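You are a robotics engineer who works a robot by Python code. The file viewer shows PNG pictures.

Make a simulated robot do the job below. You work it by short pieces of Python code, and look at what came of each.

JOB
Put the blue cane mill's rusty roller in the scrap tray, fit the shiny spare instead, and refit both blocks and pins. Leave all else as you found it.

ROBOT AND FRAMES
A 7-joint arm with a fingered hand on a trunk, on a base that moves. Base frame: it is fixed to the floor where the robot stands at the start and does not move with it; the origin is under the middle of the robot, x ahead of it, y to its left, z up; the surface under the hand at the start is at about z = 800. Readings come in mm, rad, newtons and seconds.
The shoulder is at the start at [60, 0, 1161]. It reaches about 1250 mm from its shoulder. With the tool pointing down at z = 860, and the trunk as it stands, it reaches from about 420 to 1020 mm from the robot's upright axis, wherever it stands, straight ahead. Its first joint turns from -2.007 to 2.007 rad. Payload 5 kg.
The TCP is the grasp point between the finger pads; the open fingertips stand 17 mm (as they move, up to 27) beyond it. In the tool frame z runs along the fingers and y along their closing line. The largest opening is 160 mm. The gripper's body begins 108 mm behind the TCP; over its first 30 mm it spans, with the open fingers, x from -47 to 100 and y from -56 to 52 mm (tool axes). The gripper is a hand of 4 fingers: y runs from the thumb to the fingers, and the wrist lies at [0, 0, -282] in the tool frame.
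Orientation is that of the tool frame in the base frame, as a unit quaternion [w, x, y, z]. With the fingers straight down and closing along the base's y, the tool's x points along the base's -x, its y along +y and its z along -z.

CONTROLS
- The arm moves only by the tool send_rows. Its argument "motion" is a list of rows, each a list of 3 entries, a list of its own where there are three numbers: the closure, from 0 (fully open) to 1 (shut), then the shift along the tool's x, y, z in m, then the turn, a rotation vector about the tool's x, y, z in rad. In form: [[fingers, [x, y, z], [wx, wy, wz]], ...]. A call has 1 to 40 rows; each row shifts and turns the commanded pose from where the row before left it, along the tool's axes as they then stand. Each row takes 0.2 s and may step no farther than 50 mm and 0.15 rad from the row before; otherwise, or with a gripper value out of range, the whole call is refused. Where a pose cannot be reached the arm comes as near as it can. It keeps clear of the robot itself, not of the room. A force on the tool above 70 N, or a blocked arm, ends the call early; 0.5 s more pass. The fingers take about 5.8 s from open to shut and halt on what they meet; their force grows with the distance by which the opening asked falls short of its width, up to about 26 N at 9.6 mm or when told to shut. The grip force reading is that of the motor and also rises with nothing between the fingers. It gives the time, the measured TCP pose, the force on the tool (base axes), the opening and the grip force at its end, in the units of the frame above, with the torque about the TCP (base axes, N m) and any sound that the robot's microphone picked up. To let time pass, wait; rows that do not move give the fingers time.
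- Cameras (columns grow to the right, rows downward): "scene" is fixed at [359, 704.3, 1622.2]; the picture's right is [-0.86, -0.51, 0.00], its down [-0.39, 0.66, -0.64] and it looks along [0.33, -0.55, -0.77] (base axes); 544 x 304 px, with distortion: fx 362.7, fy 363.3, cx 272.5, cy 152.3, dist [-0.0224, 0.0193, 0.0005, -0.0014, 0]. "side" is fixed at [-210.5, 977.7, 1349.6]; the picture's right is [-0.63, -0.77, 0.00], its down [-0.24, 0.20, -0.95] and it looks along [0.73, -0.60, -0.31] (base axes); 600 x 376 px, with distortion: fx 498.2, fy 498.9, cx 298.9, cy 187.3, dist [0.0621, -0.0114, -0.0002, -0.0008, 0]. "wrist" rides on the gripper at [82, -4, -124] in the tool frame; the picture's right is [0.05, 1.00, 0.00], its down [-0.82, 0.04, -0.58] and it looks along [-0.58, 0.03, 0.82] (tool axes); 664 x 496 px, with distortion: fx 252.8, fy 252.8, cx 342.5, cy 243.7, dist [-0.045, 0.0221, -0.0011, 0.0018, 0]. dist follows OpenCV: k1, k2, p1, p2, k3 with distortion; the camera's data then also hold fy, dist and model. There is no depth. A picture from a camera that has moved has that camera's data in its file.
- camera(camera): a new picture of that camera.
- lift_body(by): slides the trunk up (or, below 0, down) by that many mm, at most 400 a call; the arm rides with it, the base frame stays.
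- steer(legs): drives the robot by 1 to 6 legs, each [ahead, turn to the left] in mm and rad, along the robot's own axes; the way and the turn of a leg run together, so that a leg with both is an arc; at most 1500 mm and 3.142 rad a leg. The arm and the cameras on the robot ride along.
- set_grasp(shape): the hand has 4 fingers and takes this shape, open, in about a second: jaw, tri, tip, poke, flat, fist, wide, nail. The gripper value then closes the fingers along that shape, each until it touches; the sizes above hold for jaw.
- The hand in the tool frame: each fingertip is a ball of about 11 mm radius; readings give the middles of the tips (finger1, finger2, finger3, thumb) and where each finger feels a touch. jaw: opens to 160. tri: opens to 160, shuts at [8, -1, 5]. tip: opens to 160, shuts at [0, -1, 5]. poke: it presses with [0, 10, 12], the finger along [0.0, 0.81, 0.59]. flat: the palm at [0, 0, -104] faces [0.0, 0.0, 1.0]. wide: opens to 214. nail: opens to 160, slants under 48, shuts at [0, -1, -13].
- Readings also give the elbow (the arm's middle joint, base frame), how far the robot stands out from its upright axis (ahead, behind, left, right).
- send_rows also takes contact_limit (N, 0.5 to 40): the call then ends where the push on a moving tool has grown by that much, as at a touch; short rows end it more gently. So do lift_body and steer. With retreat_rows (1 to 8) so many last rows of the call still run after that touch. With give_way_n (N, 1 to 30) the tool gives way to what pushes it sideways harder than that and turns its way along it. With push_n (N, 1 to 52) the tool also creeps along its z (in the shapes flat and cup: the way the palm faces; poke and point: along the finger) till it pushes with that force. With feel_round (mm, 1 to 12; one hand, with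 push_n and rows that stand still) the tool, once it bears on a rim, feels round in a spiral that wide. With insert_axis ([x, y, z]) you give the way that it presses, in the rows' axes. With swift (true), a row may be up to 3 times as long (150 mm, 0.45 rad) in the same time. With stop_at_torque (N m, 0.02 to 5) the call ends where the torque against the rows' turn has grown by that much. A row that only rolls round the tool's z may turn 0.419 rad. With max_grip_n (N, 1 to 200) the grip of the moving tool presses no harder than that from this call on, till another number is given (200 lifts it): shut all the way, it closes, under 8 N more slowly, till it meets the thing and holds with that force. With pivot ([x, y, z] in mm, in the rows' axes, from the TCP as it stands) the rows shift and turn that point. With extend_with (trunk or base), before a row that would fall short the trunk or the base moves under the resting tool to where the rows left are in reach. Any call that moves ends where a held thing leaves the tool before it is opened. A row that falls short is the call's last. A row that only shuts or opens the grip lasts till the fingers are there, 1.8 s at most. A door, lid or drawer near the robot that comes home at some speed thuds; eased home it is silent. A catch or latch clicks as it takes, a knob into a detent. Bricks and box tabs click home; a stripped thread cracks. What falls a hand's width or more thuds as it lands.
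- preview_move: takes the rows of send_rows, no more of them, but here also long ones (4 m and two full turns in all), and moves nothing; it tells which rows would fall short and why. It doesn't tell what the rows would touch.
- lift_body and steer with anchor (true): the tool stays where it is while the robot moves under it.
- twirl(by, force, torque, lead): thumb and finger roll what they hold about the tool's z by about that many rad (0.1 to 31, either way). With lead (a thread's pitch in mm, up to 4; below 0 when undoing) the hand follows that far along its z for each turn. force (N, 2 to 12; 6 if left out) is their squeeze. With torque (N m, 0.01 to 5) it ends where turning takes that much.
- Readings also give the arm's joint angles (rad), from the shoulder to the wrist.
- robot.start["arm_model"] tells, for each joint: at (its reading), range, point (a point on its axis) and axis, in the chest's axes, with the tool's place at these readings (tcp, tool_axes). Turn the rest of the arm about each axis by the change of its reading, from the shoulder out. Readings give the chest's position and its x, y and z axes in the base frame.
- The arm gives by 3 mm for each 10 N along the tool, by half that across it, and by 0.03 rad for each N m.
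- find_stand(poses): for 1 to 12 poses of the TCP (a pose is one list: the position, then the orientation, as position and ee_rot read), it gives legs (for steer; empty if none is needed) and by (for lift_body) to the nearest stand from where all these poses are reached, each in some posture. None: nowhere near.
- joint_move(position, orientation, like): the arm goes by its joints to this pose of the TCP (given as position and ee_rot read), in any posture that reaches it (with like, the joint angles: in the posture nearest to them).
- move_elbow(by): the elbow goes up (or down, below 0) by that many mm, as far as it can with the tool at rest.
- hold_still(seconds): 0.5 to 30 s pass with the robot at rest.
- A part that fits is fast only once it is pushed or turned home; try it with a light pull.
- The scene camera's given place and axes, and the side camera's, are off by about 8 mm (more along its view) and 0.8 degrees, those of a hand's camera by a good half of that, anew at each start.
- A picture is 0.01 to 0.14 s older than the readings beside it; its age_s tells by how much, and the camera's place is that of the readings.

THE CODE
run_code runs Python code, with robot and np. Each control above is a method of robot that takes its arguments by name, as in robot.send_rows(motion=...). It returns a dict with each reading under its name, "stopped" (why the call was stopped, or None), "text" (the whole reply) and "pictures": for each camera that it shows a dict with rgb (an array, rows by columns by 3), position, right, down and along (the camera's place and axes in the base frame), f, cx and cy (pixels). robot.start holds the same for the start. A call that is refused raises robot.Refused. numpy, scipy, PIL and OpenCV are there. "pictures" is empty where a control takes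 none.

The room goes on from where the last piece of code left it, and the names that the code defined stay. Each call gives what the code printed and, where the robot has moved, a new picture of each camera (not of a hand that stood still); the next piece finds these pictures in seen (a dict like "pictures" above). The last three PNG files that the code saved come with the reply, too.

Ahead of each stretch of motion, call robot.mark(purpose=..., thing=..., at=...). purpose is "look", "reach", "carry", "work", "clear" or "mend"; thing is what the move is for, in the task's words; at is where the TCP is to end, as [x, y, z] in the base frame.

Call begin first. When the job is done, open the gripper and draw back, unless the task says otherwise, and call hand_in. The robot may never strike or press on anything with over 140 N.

Request:
begin()

```text
The code runs in /workdir/runs/start0.
clock: 0.0
position: [625.3, -128.5, 1138.8]
ee_rot: [0.0, 0.0, 1.0, 0.001]
contact_force: [0.3, 0.5, 0.9]
ft_torque: [-0.02, 0.03, -0.03]
finger_gap: 160.1
grip_force: 0.0
shape: jaw
fingertips: [[29.8, 90.7, 6.9], [0.3, 90.3, 6.6], [-29.9, 90.4, 7.2], [-0.4, -91.4, 4.0]]
joint angles: [0.574, 0.276, 0.414, 1.883, -0.127, 1.009, -1.677]
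elbow: [215.3, -80.1, 1629.3]
trunk travel left (down, up): [-516.0, 474.0]
robot x, y, heading: [-0.0, 1.4, -0.002]
stands out: [681.0, 310.0, 350.0, 350.0]
chest position: [-0.4, 0.4, 1159.5]
chest axes: [[1.0, 0.0, -0.0001], [0.0, 1.0, 0.0], [0.0001, 0.0, 1.0]]
at 0 s; pictures: scene, wrist, side
```

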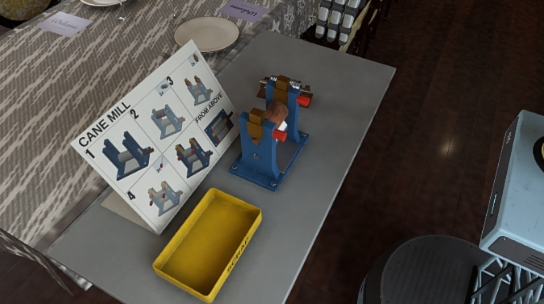

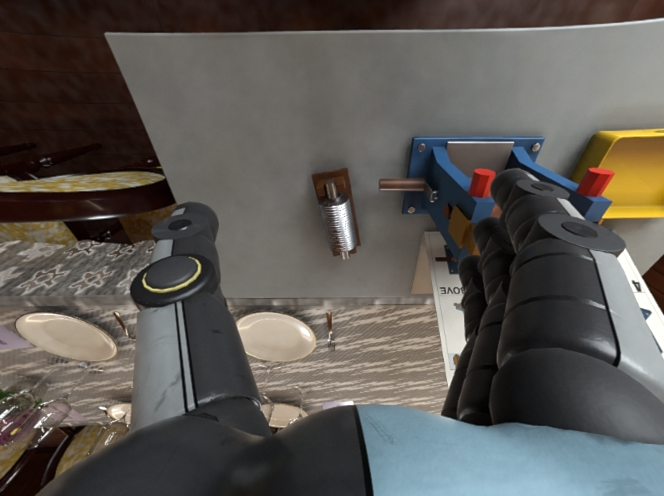

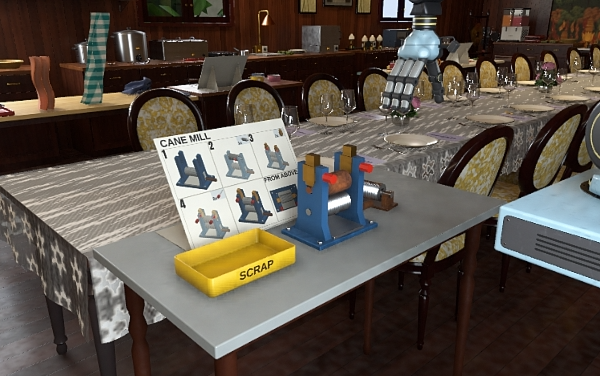

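```python
from PIL import Image
import cv2
print(robot.start.keys())
print(robot.start['arm_model'])
P=robot.start['pictures']
for k,v in P.items():
    print(k,{a:b for a,b in v.items() if a!='rgb'})
def crop(pic,box,s,name):
    im=Image.fromarray(pic['rgb'] if isinstance(pic,dict) else pic).crop(box)
    im=im.resize((int(im.width*s),int(im.height*s)),Image.BICUBIC); im.save(name)
crop(P['scene'],(210,55,340,200),7,'a.png')
crop(P['side'],(270,130,410,260),7,'b.png')
crop(P['scene'],(65,35,245,240),5,'c.png')
```

```text
dict_keys(['stopped', 'text', 'clock', 'position', 'ee_rot', 'contact_force', 'ft_torque', 'finger_gap', 'grip_force', 'shape', 'fingertips', 'joint angles', 'elbow', 'trunk travel left (down, up)', 'robot x, y, heading', 'stands out', 'chest position', 'chest axes', 'pictures', 'arm_model'])
{'at': [0.57404, 0.27524, 0.41294, 1.88391, -0.12828, 1.0081, -1.67726], 'range': [[-1.95477, 1.95477], [-0.31416, 2.70526], [-2.56563, 2.56563], [0.03491, 2.56563], [-2.86234, 2.86234], [-2.00713, 2.00713], [-3.00197, 3.00197]], 'point': [[59.9, 0.0, -99.9], [59.9, 0.0, 0.1], [94.1, -22.1, 144.2], [215.2, -79.8, 469.7], [361.4, -100.9, 427.3], [625.0, -128.9, 260.3], [625.0, -128.8, 190.3]], 'axis': [[0.0001, 0.0, -1.0], [0.543, 0.8397, 0.0], [0.2282, -0.1476, 0.9624], [0.173, 0.9789, 0.1091], [0.8413, -0.0893, -0.5332], [0.1061, 0.9944, 0.001], [0.0003, 0.0009, -1.0]], 'slides': [False, False, False, False, False, False, False], 'tcp': [625.1, -128.6, -21.5], 'tool_axes': [[-1.0, -0.0002, -0.0003], [-0.0002, 1.0, 0.0009], [0.0003, 0.0009, -1.0]]}
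scene {'position': array([ 359. ,  704.3, 1622.2]), 'right': array([-0.8609, -0.5088,  0.    ]), 'down': array([-0.3911,  0.6618, -0.6396]), 'along': array([ 0.3254, -0.5506, -0.7687]), 'f': 362.7, 'cx': 272.5, 'cy': 152.3, 'fy': 363.3, 'dist': array([-0.0224,  0.0193,  0.0005, -0.0014,  0.    ]), 'model': 'radial', 'age_s': 0.087}
wrist {'position': array([ 543.5, -132.2, 1264.5]), 'right': array([-5.110e-02,  9.987e-01,  6.000e-04]), 'down': array([0.8143, 0.0414, 0.579 ]), 'along': array([ 0.5782,  0.0301, -0.8153]), 'f': 252.8, 'cx': 342.5, 'cy': 243.7, 'fy': 252.8, 'dist': array([-0.045 ,  0.0221, -0.0011,  0.0018,  0.    ]), 'model': 'radial', 'age_s': 0.028}
side {'position': array([-210.5,  977.7, 1349.6]), 'right': array([-0.6345, -0.7729,  0.    ]), 'down': array([-0.2422,  0.1988, -0.9496]), 'along': array([ 0.734 , -0.6025, -0.3134]), 'f': 498.2, 'cx': 298.9, 'cy': 187.3, 'fy': 498.9, 'dist': array([ 0.0621, -0.0114, -0.0002, -0.0008,  0.    ]), 'model': 'radial', 'age_s': 0.092}
at 0 s; pictures: a.png, b.png, c.png
```

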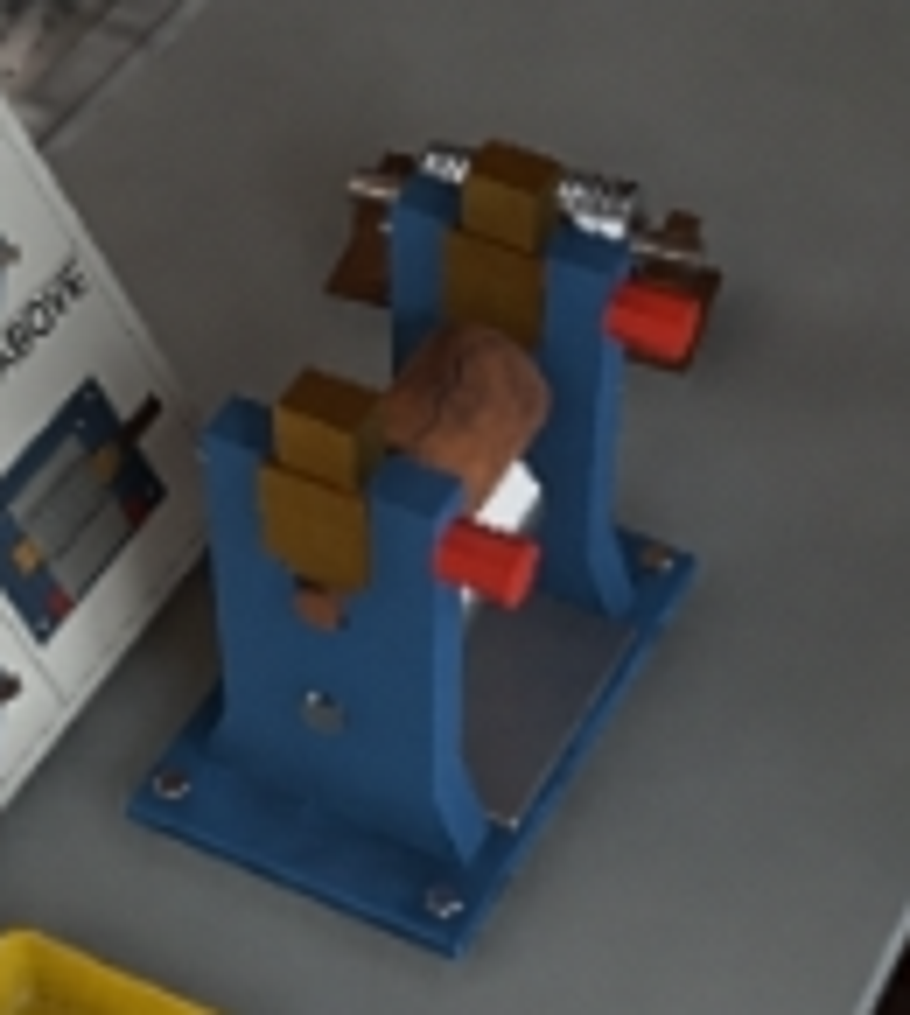

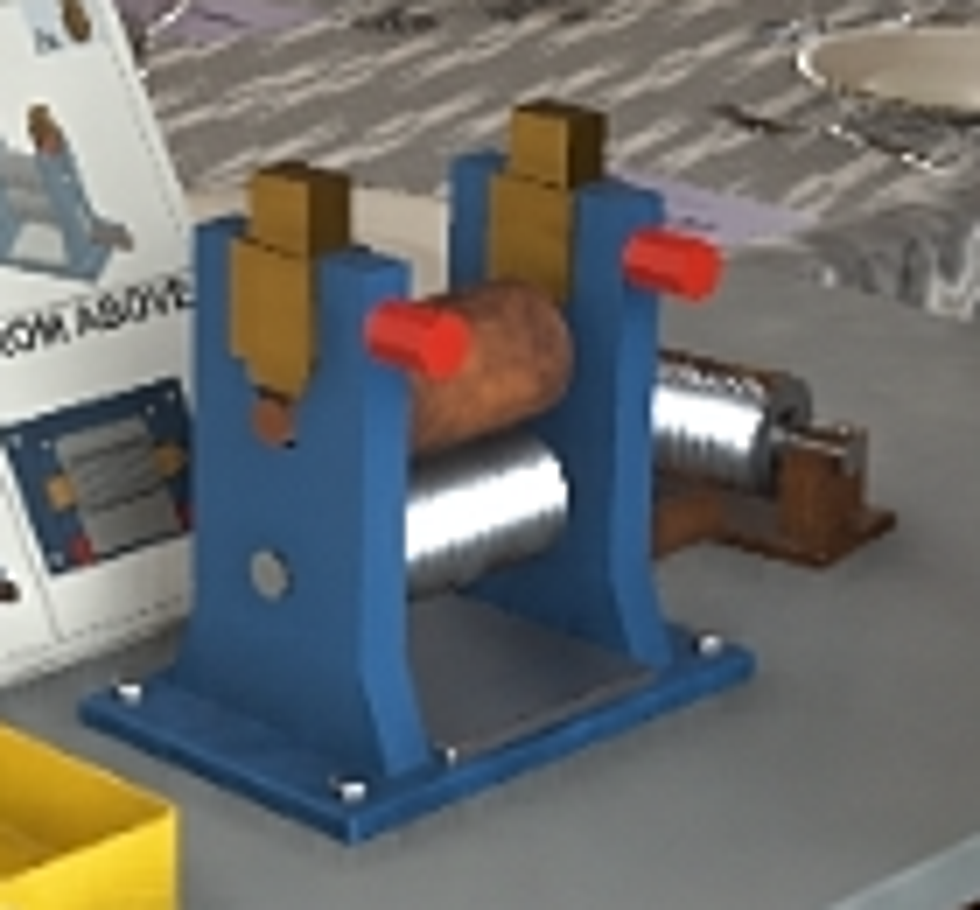

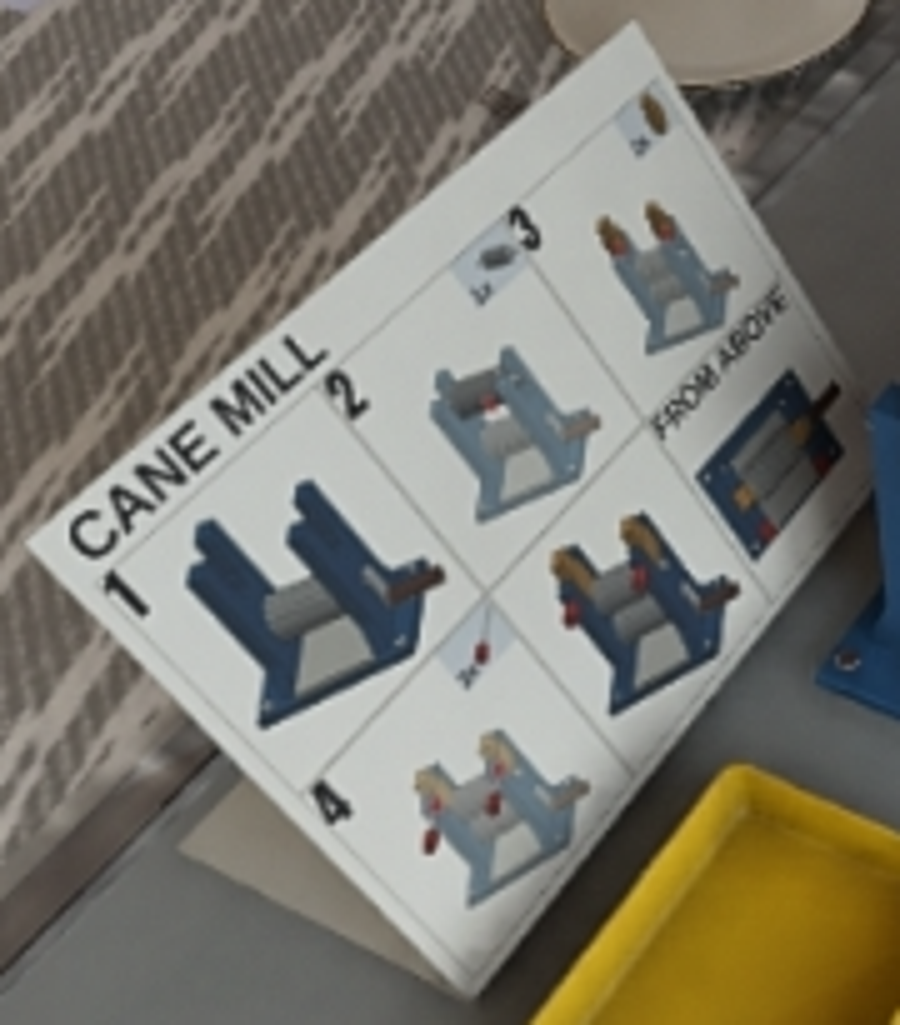

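```python
def avg(cam,n=8):
    ps=[robot.camera(camera=cam)['pictures'][cam] for i in range(n)]
    p=dict(ps[0]); p['rgb']=np.mean([q['rgb'].astype(float) for q in ps],0).round().astype(np.uint8); return p
S0={c:avg(c) for c in ['scene','side','wrist']}
crop(S0['wrist'],(290,110,630,300),4,'a.png')
crop(S0['side'],(145,110,315,255),7,'b.png')
crop(S0['side'],(270,130,410,260),8,'c.png')
```

```text
at 0 s; pictures: a.png, b.png, c.png
```

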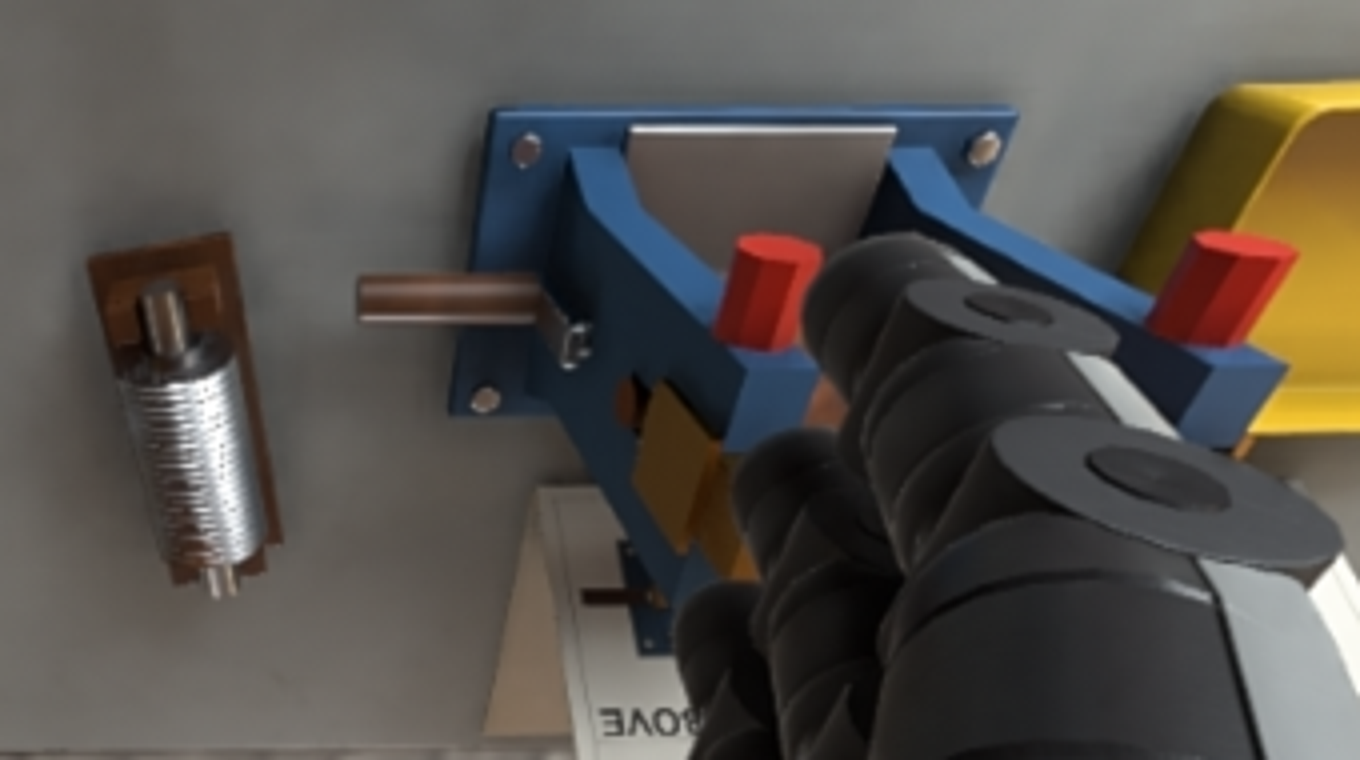

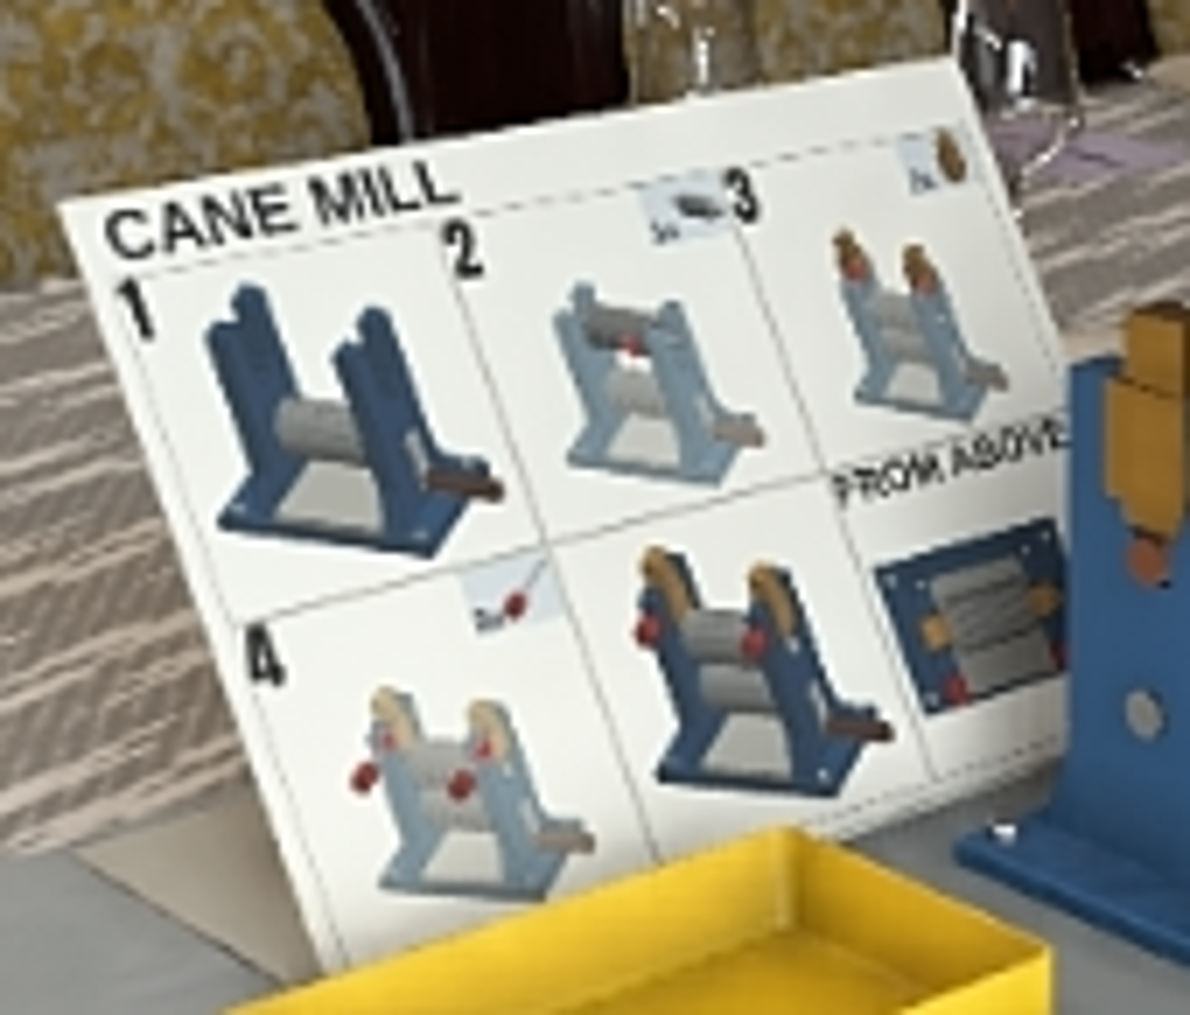

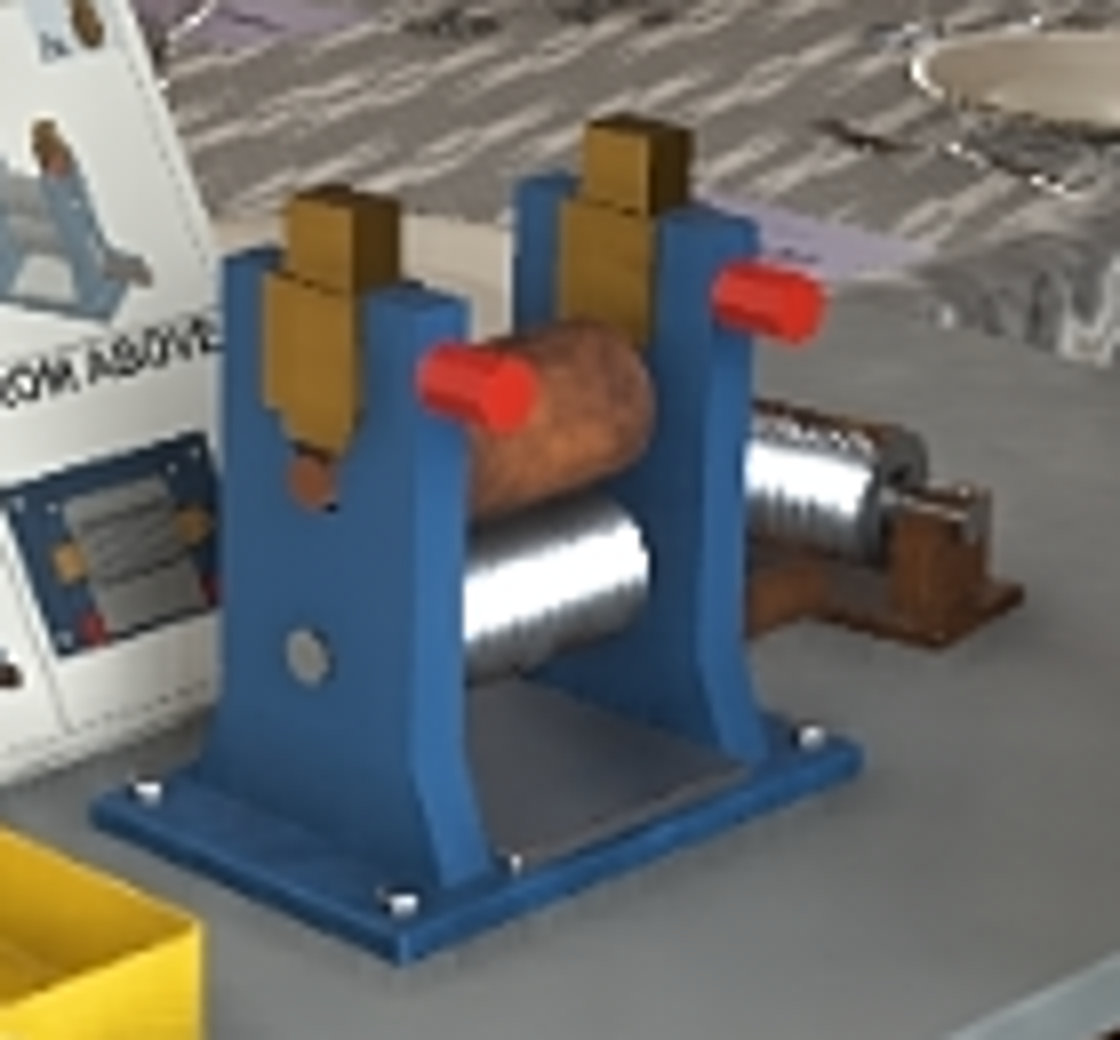

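```python
from scipy.spatial.transform import Rotation as Rot
from scipy.optimize import least_squares
np.set_printoptions(precision=2,suppress=True)
def Kd(p): return np.array([[p['f'],0,p['cx']],[0,p['fy'],p['cy']],[0,0,1.]]),np.array(p['dist'],float)
def Rc(p):
    M=np.array([p['right'],p['down'],p['along']],float)
    u,s,vt=np.linalg.svd(M); return u@vt
def ray(p,uv):
    K,d=Kd(p); n=cv2.undistortPointsIter(np.array(uv,float).reshape(1,1,2),K,d,None,None,(3,50,1e-9)).ravel()
    v=Rc(p).T@np.array([n[0],n[1],1]); return np.array(p['position'],float),v/np.linalg.norm(v)
def proj(p,X):
    K,d=Kd(p); X=np.atleast_2d(np.array(X,float)); c=(X-p['position'])@Rc(p).T
    return cv2.projectPoints(c,np.zeros(3),np.zeros(3),K,d)[0].reshape(-1,2)
def onplane(p,uv,val,ax=2):
    o,v=ray(p,uv); return o+v*(val-o[ax])/v[ax]
def tri(obs):
    A=np.zeros((3,3));b=np.zeros(3)
    for p,uv in obs:
        o,v=ray(p,uv);M=np.eye(3)-np.outer(v,v);A+=M;b+=M@o
    X=np.linalg.solve(A,b)
    r=least_squares(lambda X:np.concatenate([proj(p,X)[0]-uv for p,uv in obs]),X)
    return r.x,r.fun
def cv_(x0,y0,s): return lambda X,Y:np.array([x0+X/s-.5,y0+Y/s-.5])
sc=cv_(210,55,7); sd=cv_(270,130,8); wr=cv_(290,110,4)
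obs={'bLN':dict(scene=sc(442,902),side=sd(403,900),wrist=wr(985,149)),
'bLF':dict(scene=sc(170,783),side=sd(147,789)),
'bRN':dict(scene=sc(657,556),side=sd(810,733),wrist=wr(527,150)),
'pinL':dict(scene=sc(522,577),side=sd(510,394),wrist=wr(1247,247)),
'pinR':dict(scene=sc(688,330),side=sd(803,309),wrist=wr(780,249)),
'topLNo':dict(scene=sc(433,517),side=sd(415,314),wrist=wr(1288,364)),
'topLNi':dict(scene=sc(461,479),side=sd(468,299),wrist=wr(1214,364)),
'topRNo':dict(scene=sc(629,243),side=sd(759,220),wrist=wr(747,367)),
}
for k,o in obs.items():
    print(k,*tri([(S0[c],uv) for c,uv in o.items()]))
crop(S0['scene'],(220,65,320,200),9,'a.png')
crop(S0['wrist'],(400,125,630,275),6,'b.png')
```

```text
bLN [641.71 210.66 817.7 ] [ 2.72 -2.47 -0.25  3.48  1.15  2.03]
bLF [758.2  227.92 829.65] [ 2.02 -1.17 -2.18  0.6 ]
bRN [652.51  10.18 820.29] [ 2.42 -1.95  0.41  2.76  1.01  1.7 ]
pinL [629.89 178.55 977.9 ] [ 2.67 -2.02  0.3   4.65  0.86  2.01]
pinR [636.93  39.56 979.22] [ 2.4  -1.77  0.74  3.81  0.79  1.65]
topLNo [657.64 190.8  999.29] [ 2.9  -0.68  0.94  4.62  0.77  2.68]
topLNi [658.46 169.19 999.4 ] [ 3.16 -1.04  0.59  4.79  0.79  2.58]
topRNo [ 665.79   30.66 1000.25] [ 3.14 -1.15  0.85  4.33  0.79  2.21]
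at 0 s; pictures: a.png, b.png
```

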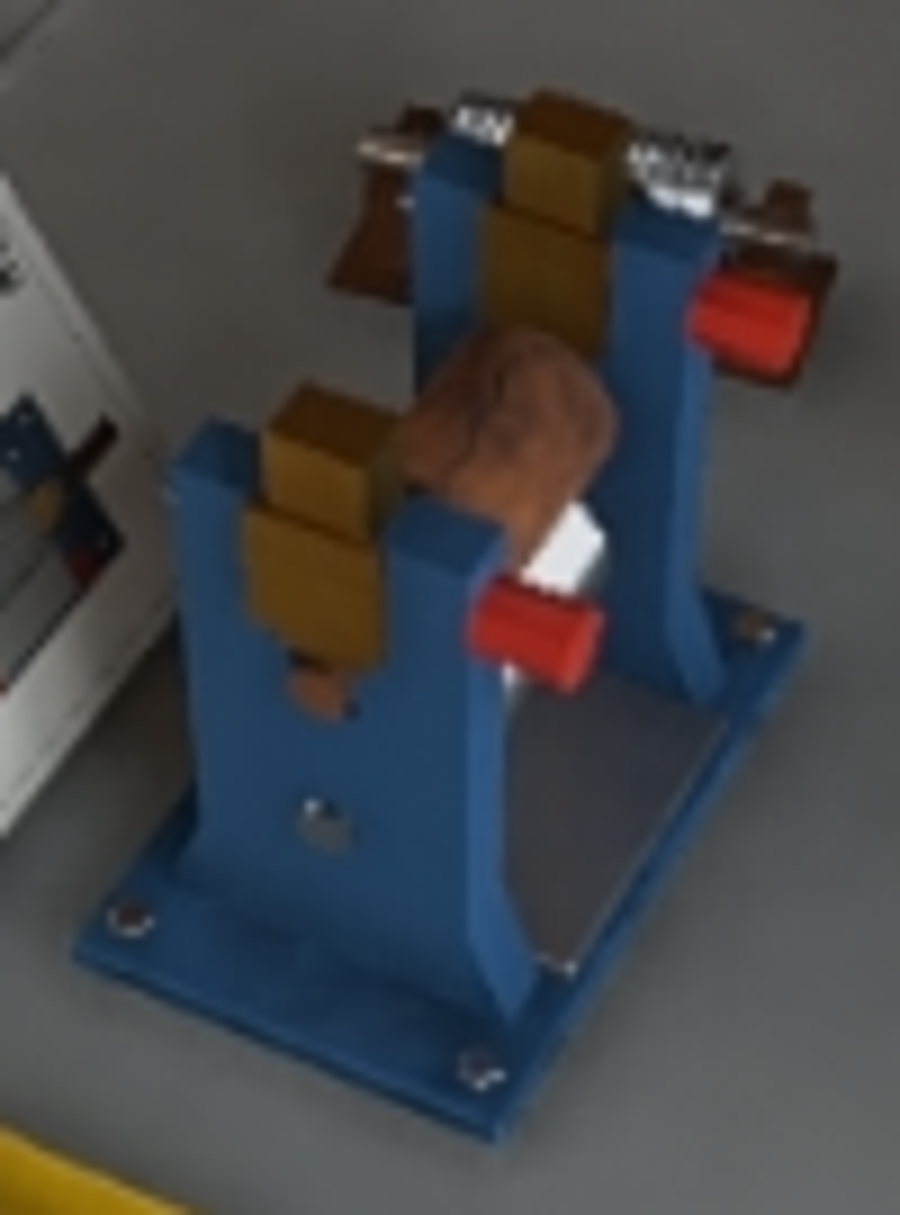

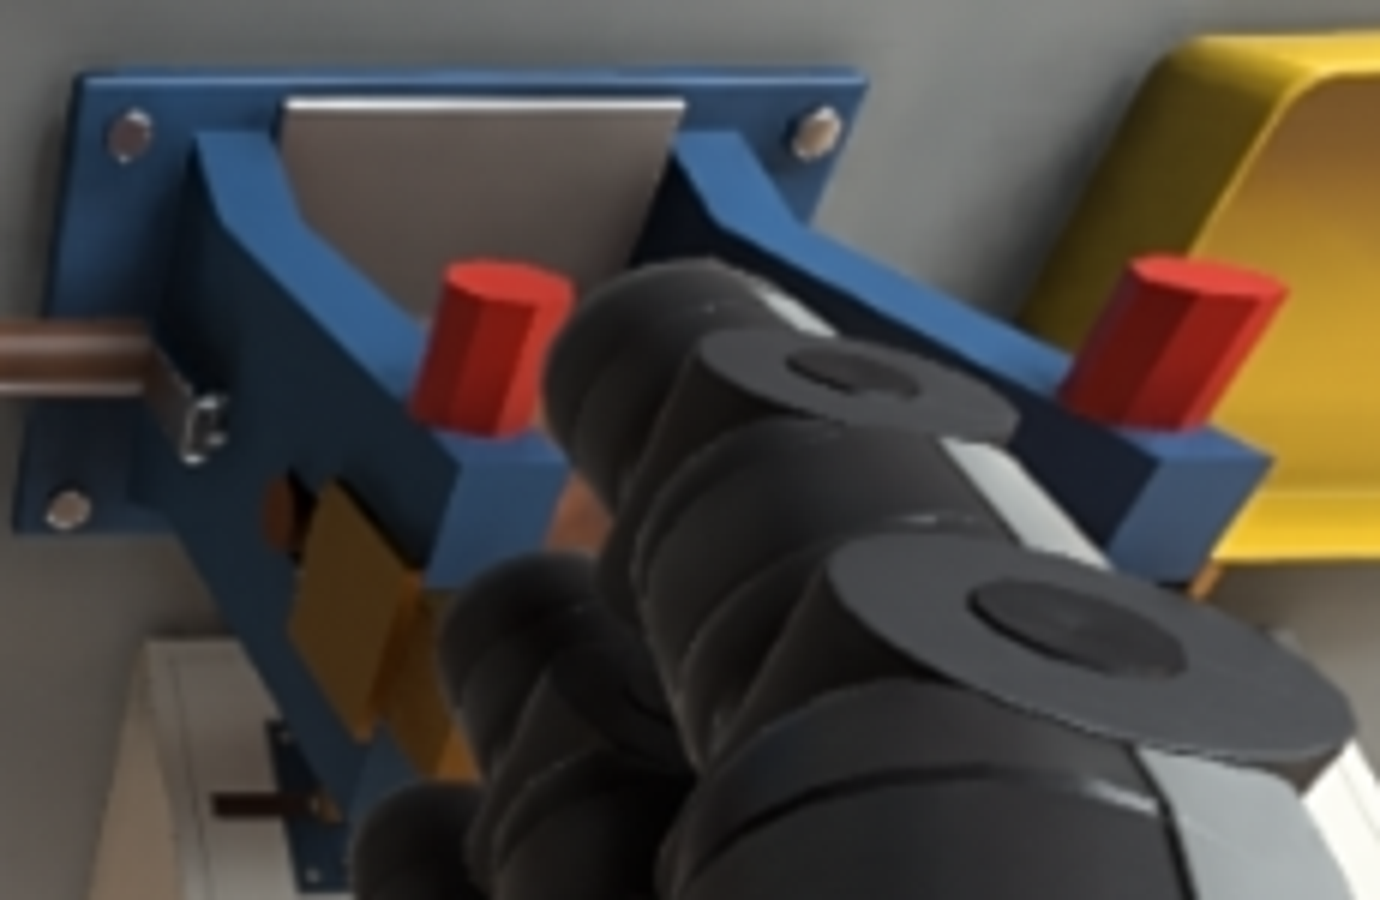

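```python
robot.mark(purpose="reach",thing="right pin",at=[650,40,982])
r=robot.set_grasp(shape='tip'); print(r['text'])
```

```text
clock: 0.9
position: [625.3, -128.5, 1138.8]
ee_rot: [0.0, 0.0, 1.0, 0.001]
contact_force: [0.6, 0.5, 0.3]
ft_torque: [0.03, 0.02, 0.01]
finger_gap: 160.1
grip_force: 0.1
shape: tip
fingertips: [[29.9, 124.2, -14.1], [0.3, 90.3, 6.6], [-30.0, 123.5, -13.1], [0.0, -92.9, 3.2]]
joint angles: [0.574, 0.276, 0.414, 1.883, -0.127, 1.009, -1.677]
elbow: [215.3, -80.1, 1629.3]
trunk travel left (down, up): [-516.0, 474.0]
robot x, y, heading: [-0.0, 1.4, -0.002]
stands out: [681.0, 310.0, 350.0, 350.0]
chest position: [-0.4, 0.4, 1159.5]
chest axes: [[1.0, 0.0, -0.0001], [0.0, 1.0, 0.0], [0.0001, 0.0, 1.0]]
at 1 s; pictures: scene, wrist, side
```

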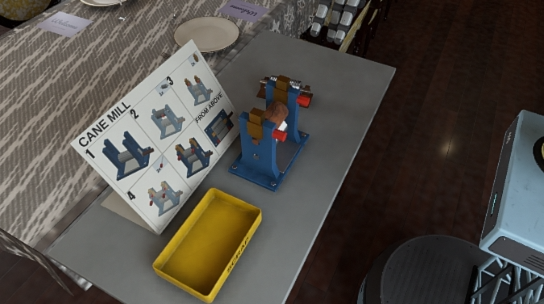

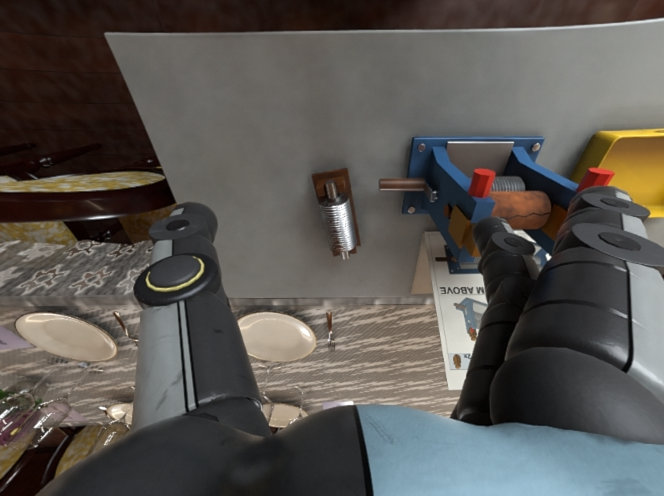

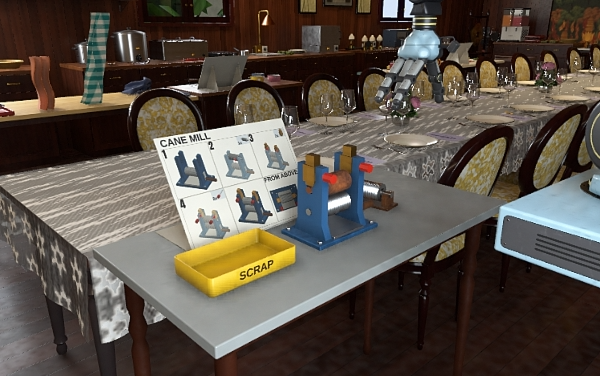

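```python
from scipy.spatial.transform import Slerp
S0['wrist']=avg('wrist')
def q2R(q): return Rot.from_quat([q[1],q[2],q[3],q[0]])
RD=Rot.from_matrix(np.diag([-1.,1,-1]))
def ori(yaw=0,pitch=0,roll=0):  # deg; pitch>0: fingers lean forward; roll>0: +y side rises
    return Rot.from_euler('z',yaw,degrees=True)*Rot.from_euler('x',roll,degrees=True)*Rot.from_euler('y',-pitch,degrees=True)*RD
class C: pass
C.p=np.array(r['position'],float); C.R=q2R(r['ee_rot']); C.g=0.; C.last=r
def show(r):
    R=q2R(r['ee_rot']); e=(R*RD.inv()).as_euler('ZXY',degrees=True)
    print('t',r['clock'],'pos',r['position'],'cmd',C.p,'yaw/roll/-pitch',e,'F',r['contact_force'],'T',r['ft_torque'],'gap',r['finger_gap'],'gf',r['grip_force'],'stop',r['stopped'])
    known=('clock','position','ee_rot','contact_force','ft_torque','finger_gap','grip_force','shape','elbow','trunk','robot x','stands out','chest')
    for l in r['text'].split('\n'):
        if not l.startswith(known): print('   ',l)
def mkrows(poses,gs):
    rows=[];p=C.p.copy();R=C.R
    for (pn,Rn),g in zip(poses,gs):
        rows.append([float(np.clip(g,0,1)),(R.inv().apply(pn-p)/1000).tolist(),(R.inv()*Rn).as_rotvec().tolist()]);p=pn;R=Rn
    return rows
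def path(p,R=None,via=(),v=150,w=0.5,n=None,rwin=(0,1),rad=40,ease=True):
    R=C.R if R is None else R
    pts=[C.p]+[np.array(x,float) for x in via]+[np.array(p,float)]
    d=[pts[0]]
    for i in range(1,len(pts)-1):
        a,b,c=pts[i-1:i+2]; la=np.linalg.norm(a-b); lc=np.linalg.norm(c-b)
        A=b+(a-b)/la*min(rad,la/2); B=b+(c-b)/lc*min(rad,lc/2)
        for t in np.linspace(0,1,15): d.append((1-t)**2*A+2*t*(1-t)*b+t*t*B)
    d.append(pts[-1]); d=np.array(d); s=np.r_[0,np.cumsum(np.linalg.norm(np.diff(d,axis=0),axis=1))]; L=s[-1]
    ang=(C.R.inv()*R).magnitude()
    if n is None: n=int(max(2,np.ceil(L/v/0.2*(1.3 if ease else 1)),np.ceil(ang/(rwin[1]-rwin[0])/w/0.2*1.3)))
    t=(np.arange(n)+.5)/n; vel=np.minimum(1,np.minimum(t,1-t)/0.22) if ease else np.ones(n); u=np.cumsum(vel)/vel.sum()
    sl=Slerp([0,1],Rot.concatenate([C.R,R]))
    return [(np.array([np.interp(x*L,s,d[:,k]) for k in range(3)]),sl(float(np.clip((x-rwin[0])/(rwin[1]-rwin[0]),0,1)))) for x in u]
def run(poses,gs,quiet=False,**kw):
    r=robot.send_rows(motion=mkrows(poses,gs),**kw)
    C.g=gs[-1]; C.last=r
    if r['stopped'] or 'push_n' in kw or 'give_way_n' in kw: C.p=np.array(r['position'],float); C.R=q2R(r['ee_rot']) if 'give_way_n' in kw or r['stopped'] else poses[-1][1]
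    else: C.p,C.R=poses[-1]
    if not quiet: show(r)
    return r
def G(gap): return 1-gap/160
def go(p,R=None,gap=None,via=(),v=150,w=0.5,n=None,rwin=(0,1),rad=40,ease=True,still=0,**kw):
    ps=path(p,R,via,v,w,n,rwin,rad,ease); ps+= [ps[-1]]*still
    g=C.g if gap is None else G(gap)
    return run(ps,[g]*len(ps),**kw)
def grip(gap,n=1,**kw): return run([(C.p,C.R)]*n,[G(gap)]*n,**kw)
W={}
def snap(name,cams=('wrist',),n=6):
    W[name]={c:avg(c,n) for c in cams}; W[name]['r']=C.last; return W[name]['wrist']
W['0']=dict(S0); W['0']['r']=r
robot.mark(purpose="reach",thing="left pin",at=[644,179,985])
go([620,75,1095],ori(3),gap=115)
w=snap('1'); crop(w,(220,90,560,390),4,'a.png')
```

```text
t 3.3 pos [619.7, 75.9, 1094.2] cmd [ 620.   75. 1095.] yaw/roll/-pitch [2.86 0.   0.  ] F [-0.2, 0.1, 1.1] T [-0.02, 0.01, 0.01] gap 114.3 gf 0.0 stop None
    fingertips: [[29.8, 121.1, -11.7], [0.2, 67.4, 5.3], [-29.5, 120.7, -12.2], [-0.2, -70.0, 3.4]]
    joint angles: [0.284, 0.307, 0.494, 1.967, -0.183, 0.911, -1.318]
    joints allow a turn about the tool's z of: [5.411, -2.443]
at 3 s; pictures: scene, wrist, side, a.png
```

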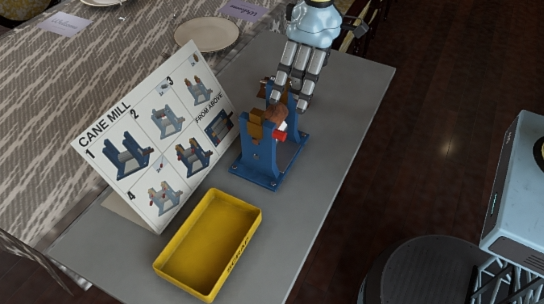

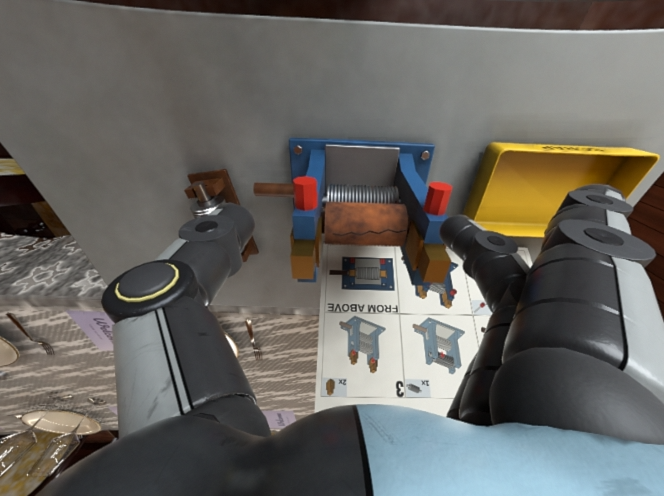

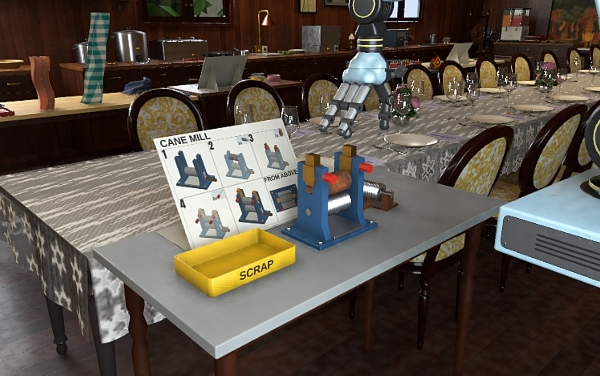

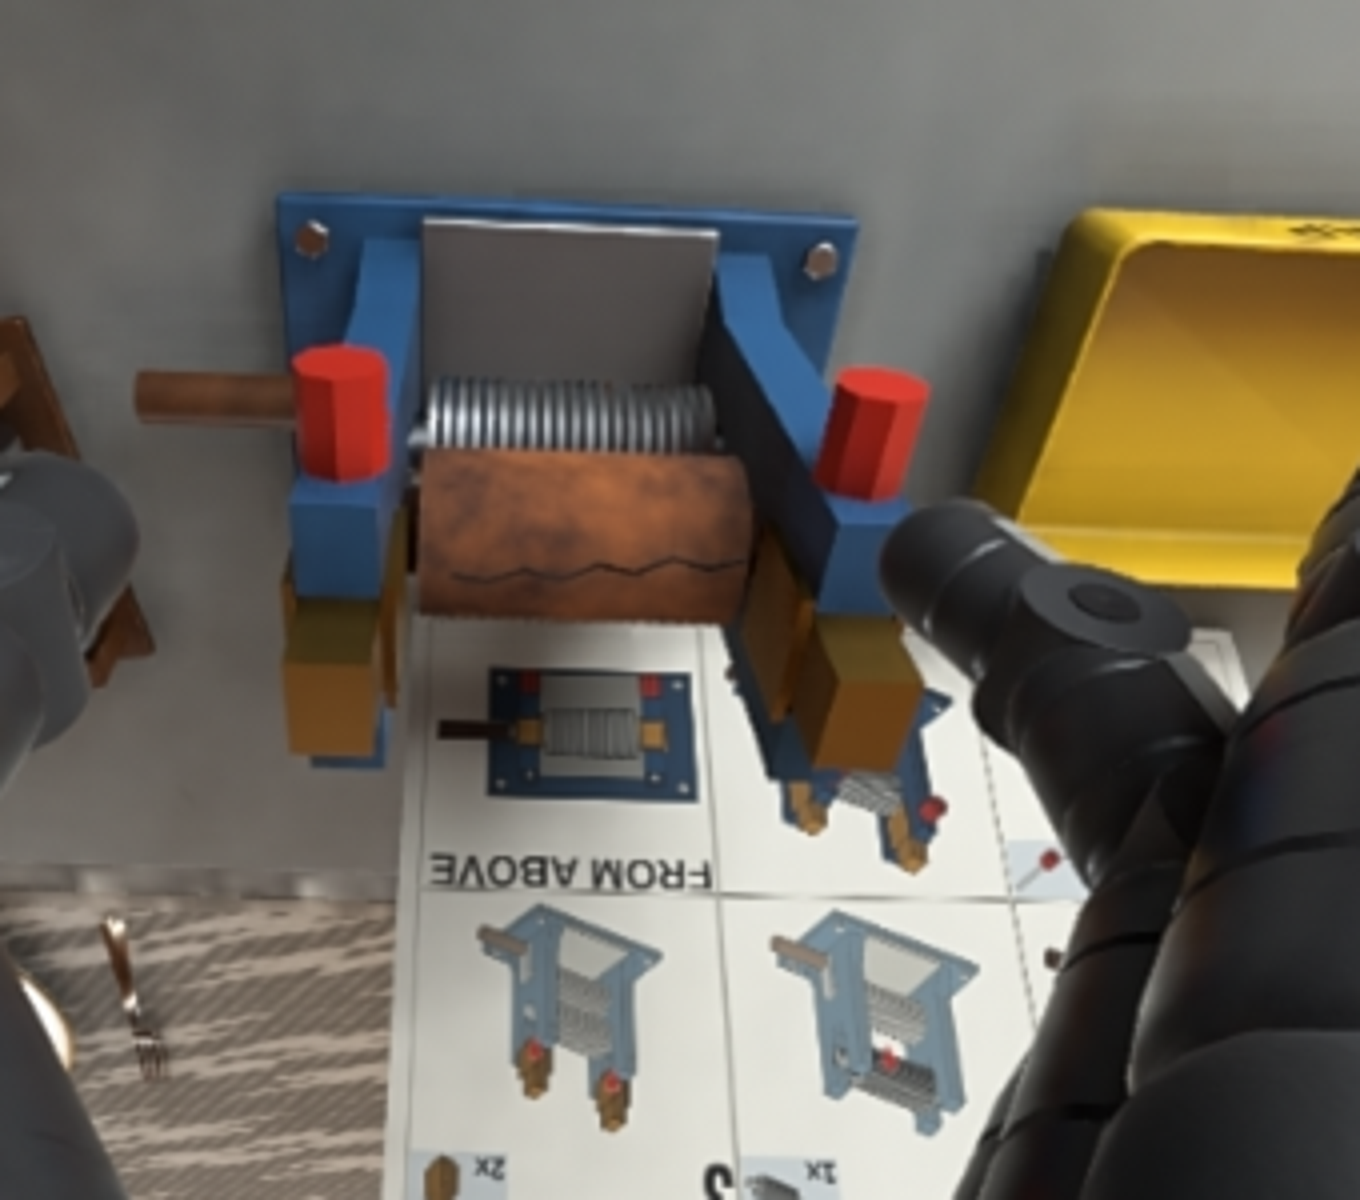

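```python
crop(w,(275,165,345,290),10,'a.png');crop(w,(395,170,465,295),10,'b.png');crop(w,(315,300,495,405),7,'c.png')
```

```text
at 3 s; pictures: a.png, b.png, c.png
```

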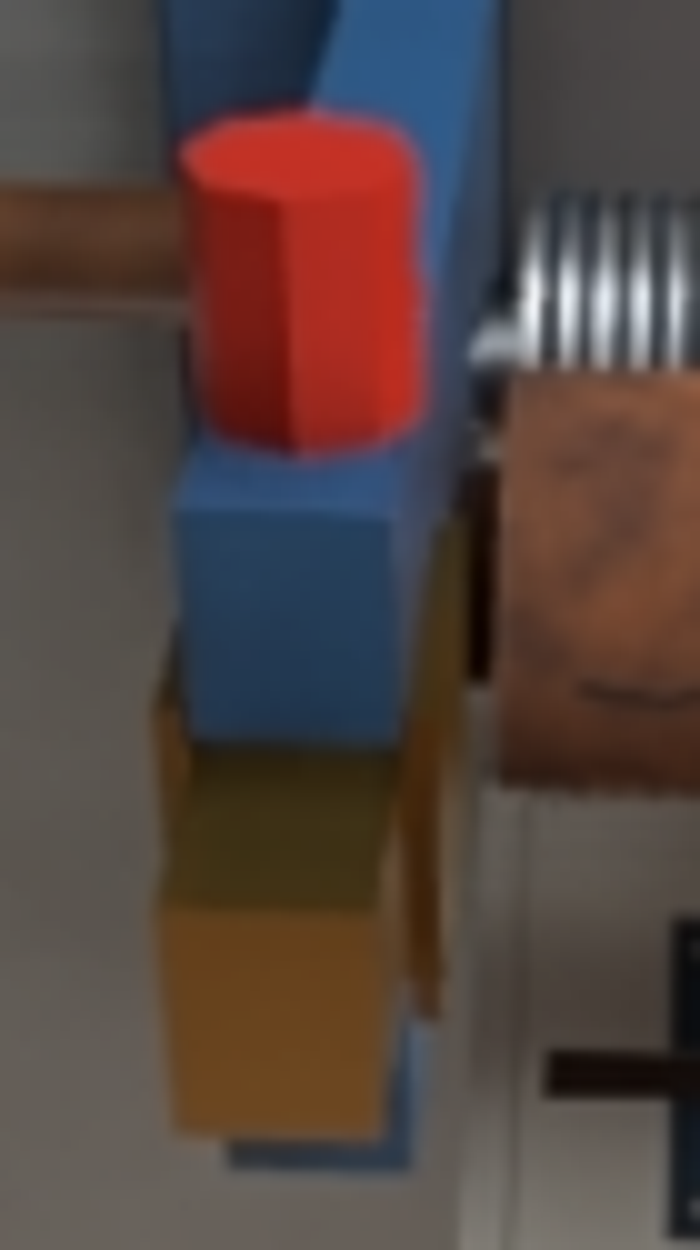

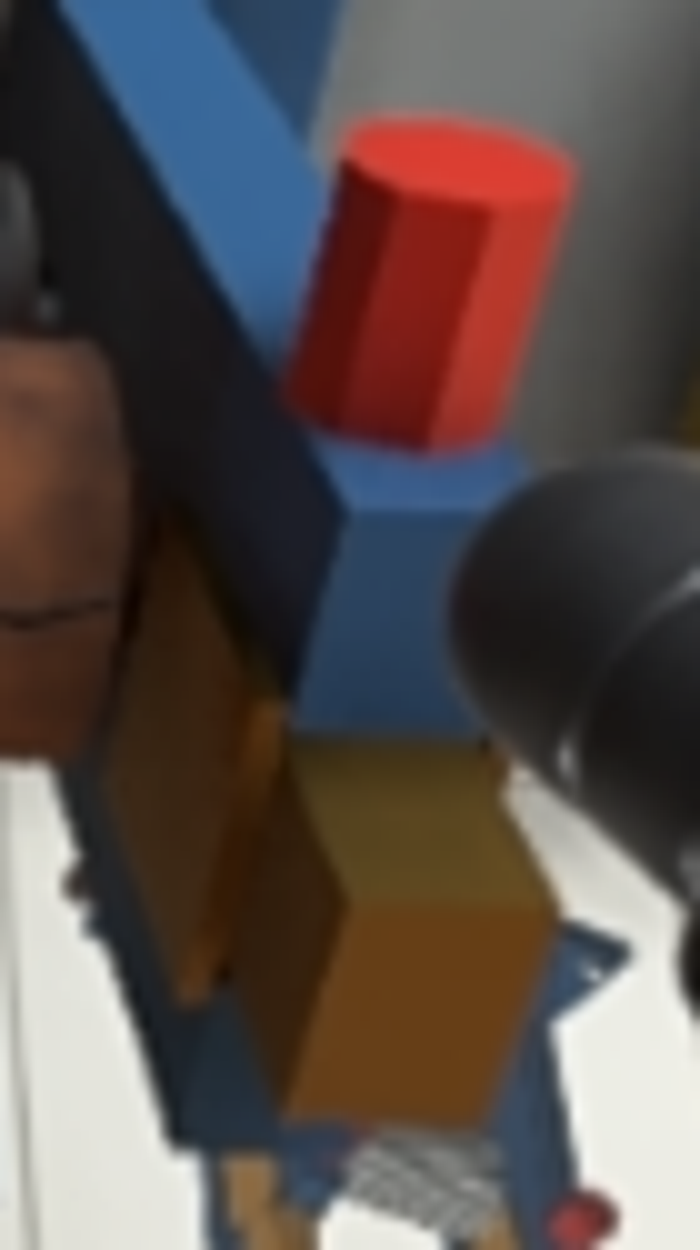

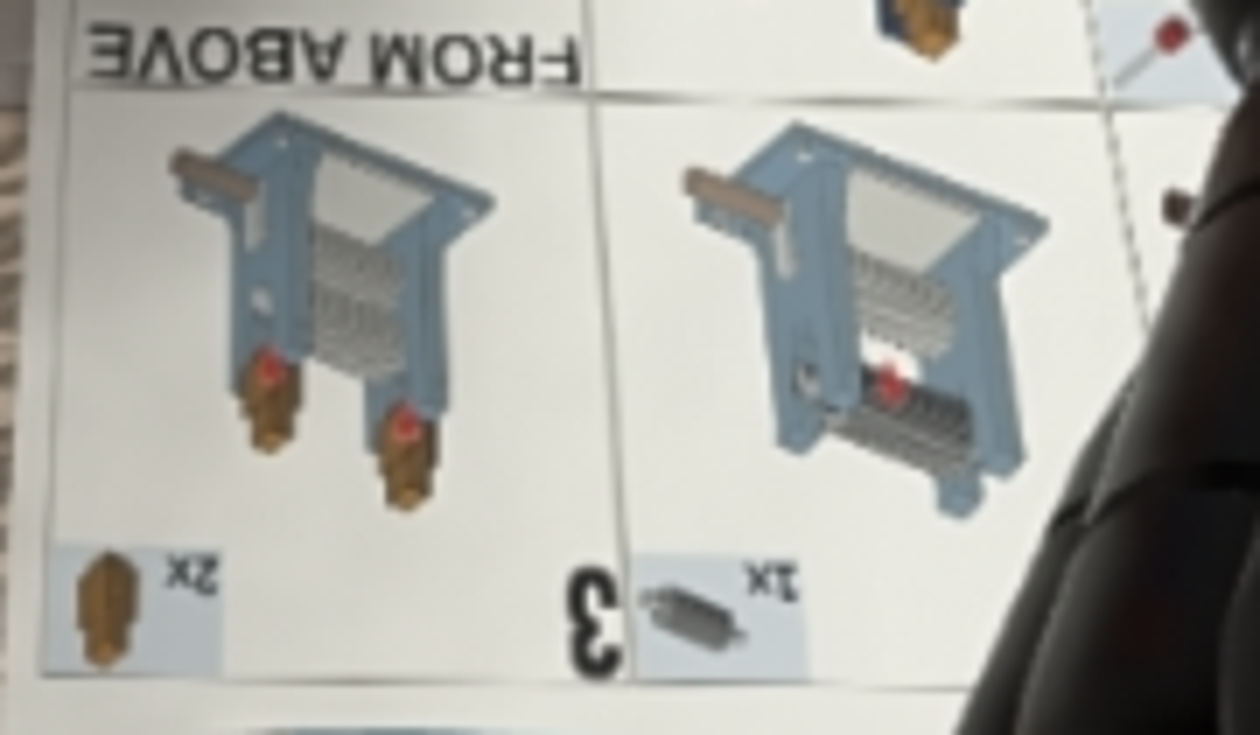

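```python
def overlay(pic,box,s,name,segs=(),balls=(),pts=(),gain=1.0):
    im=Image.fromarray(pic['rgb']).crop(box); im=np.array(im.resize((int(im.width*s),int(im.height*s)),Image.BICUBIC))
    if gain!=1: im=(255*(im/255.)**(1/gain)).astype(np.uint8)
    f=lambda X:((proj(pic,X)+.5-np.array(box[:2]))*s)
    for sg in segs: cv2.polylines(im,[(f(sg)*16).astype(np.int32)],False,(0,255,0),1,cv2.LINE_AA,4)
    for c,rad in balls:
        v=c-pic['position'];d=np.linalg.norm(v);v/=d;a=np.cross(v,[0.1,0.2,1]);a/=np.linalg.norm(a);b=np.cross(v,a);rr=rad*d/np.sqrt(d*d-rad*rad)
        cv2.polylines(im,[(f([c+rr*(np.cos(t)*a+np.sin(t)*b) for t in np.linspace(0,6.283,40)])*16).astype(np.int32)],False,(255,255,0),1,cv2.LINE_AA,4)
    for X in pts: cv2.drawMarker(im,tuple(int(x) for x in f(X)[0].round()),(0,255,255),cv2.MARKER_CROSS,10,1)
    Image.fromarray(im).save(name)
def tips(r): return [(np.array(r['position'])+q2R(r['ee_rot']).apply(t),11.) for t in r['fingertips']]
W['1'].update({c:avg(c) for c in ['scene','side']})
overlay(W['1']['wrist'],(170,170,650,290),3,'a.png',balls=tips(C.last),gain=1.5)
overlay(W['1']['scene'],(250,30,350,130),9,'b.png',balls=tips(C.last),gain=1.5)
overlay(W['1']['side'],(305,60,405,150),9,'c.png',balls=tips(C.last),gain=1.5)
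```

```text
at 3 s; pictures: a.png, b.png, c.png
```

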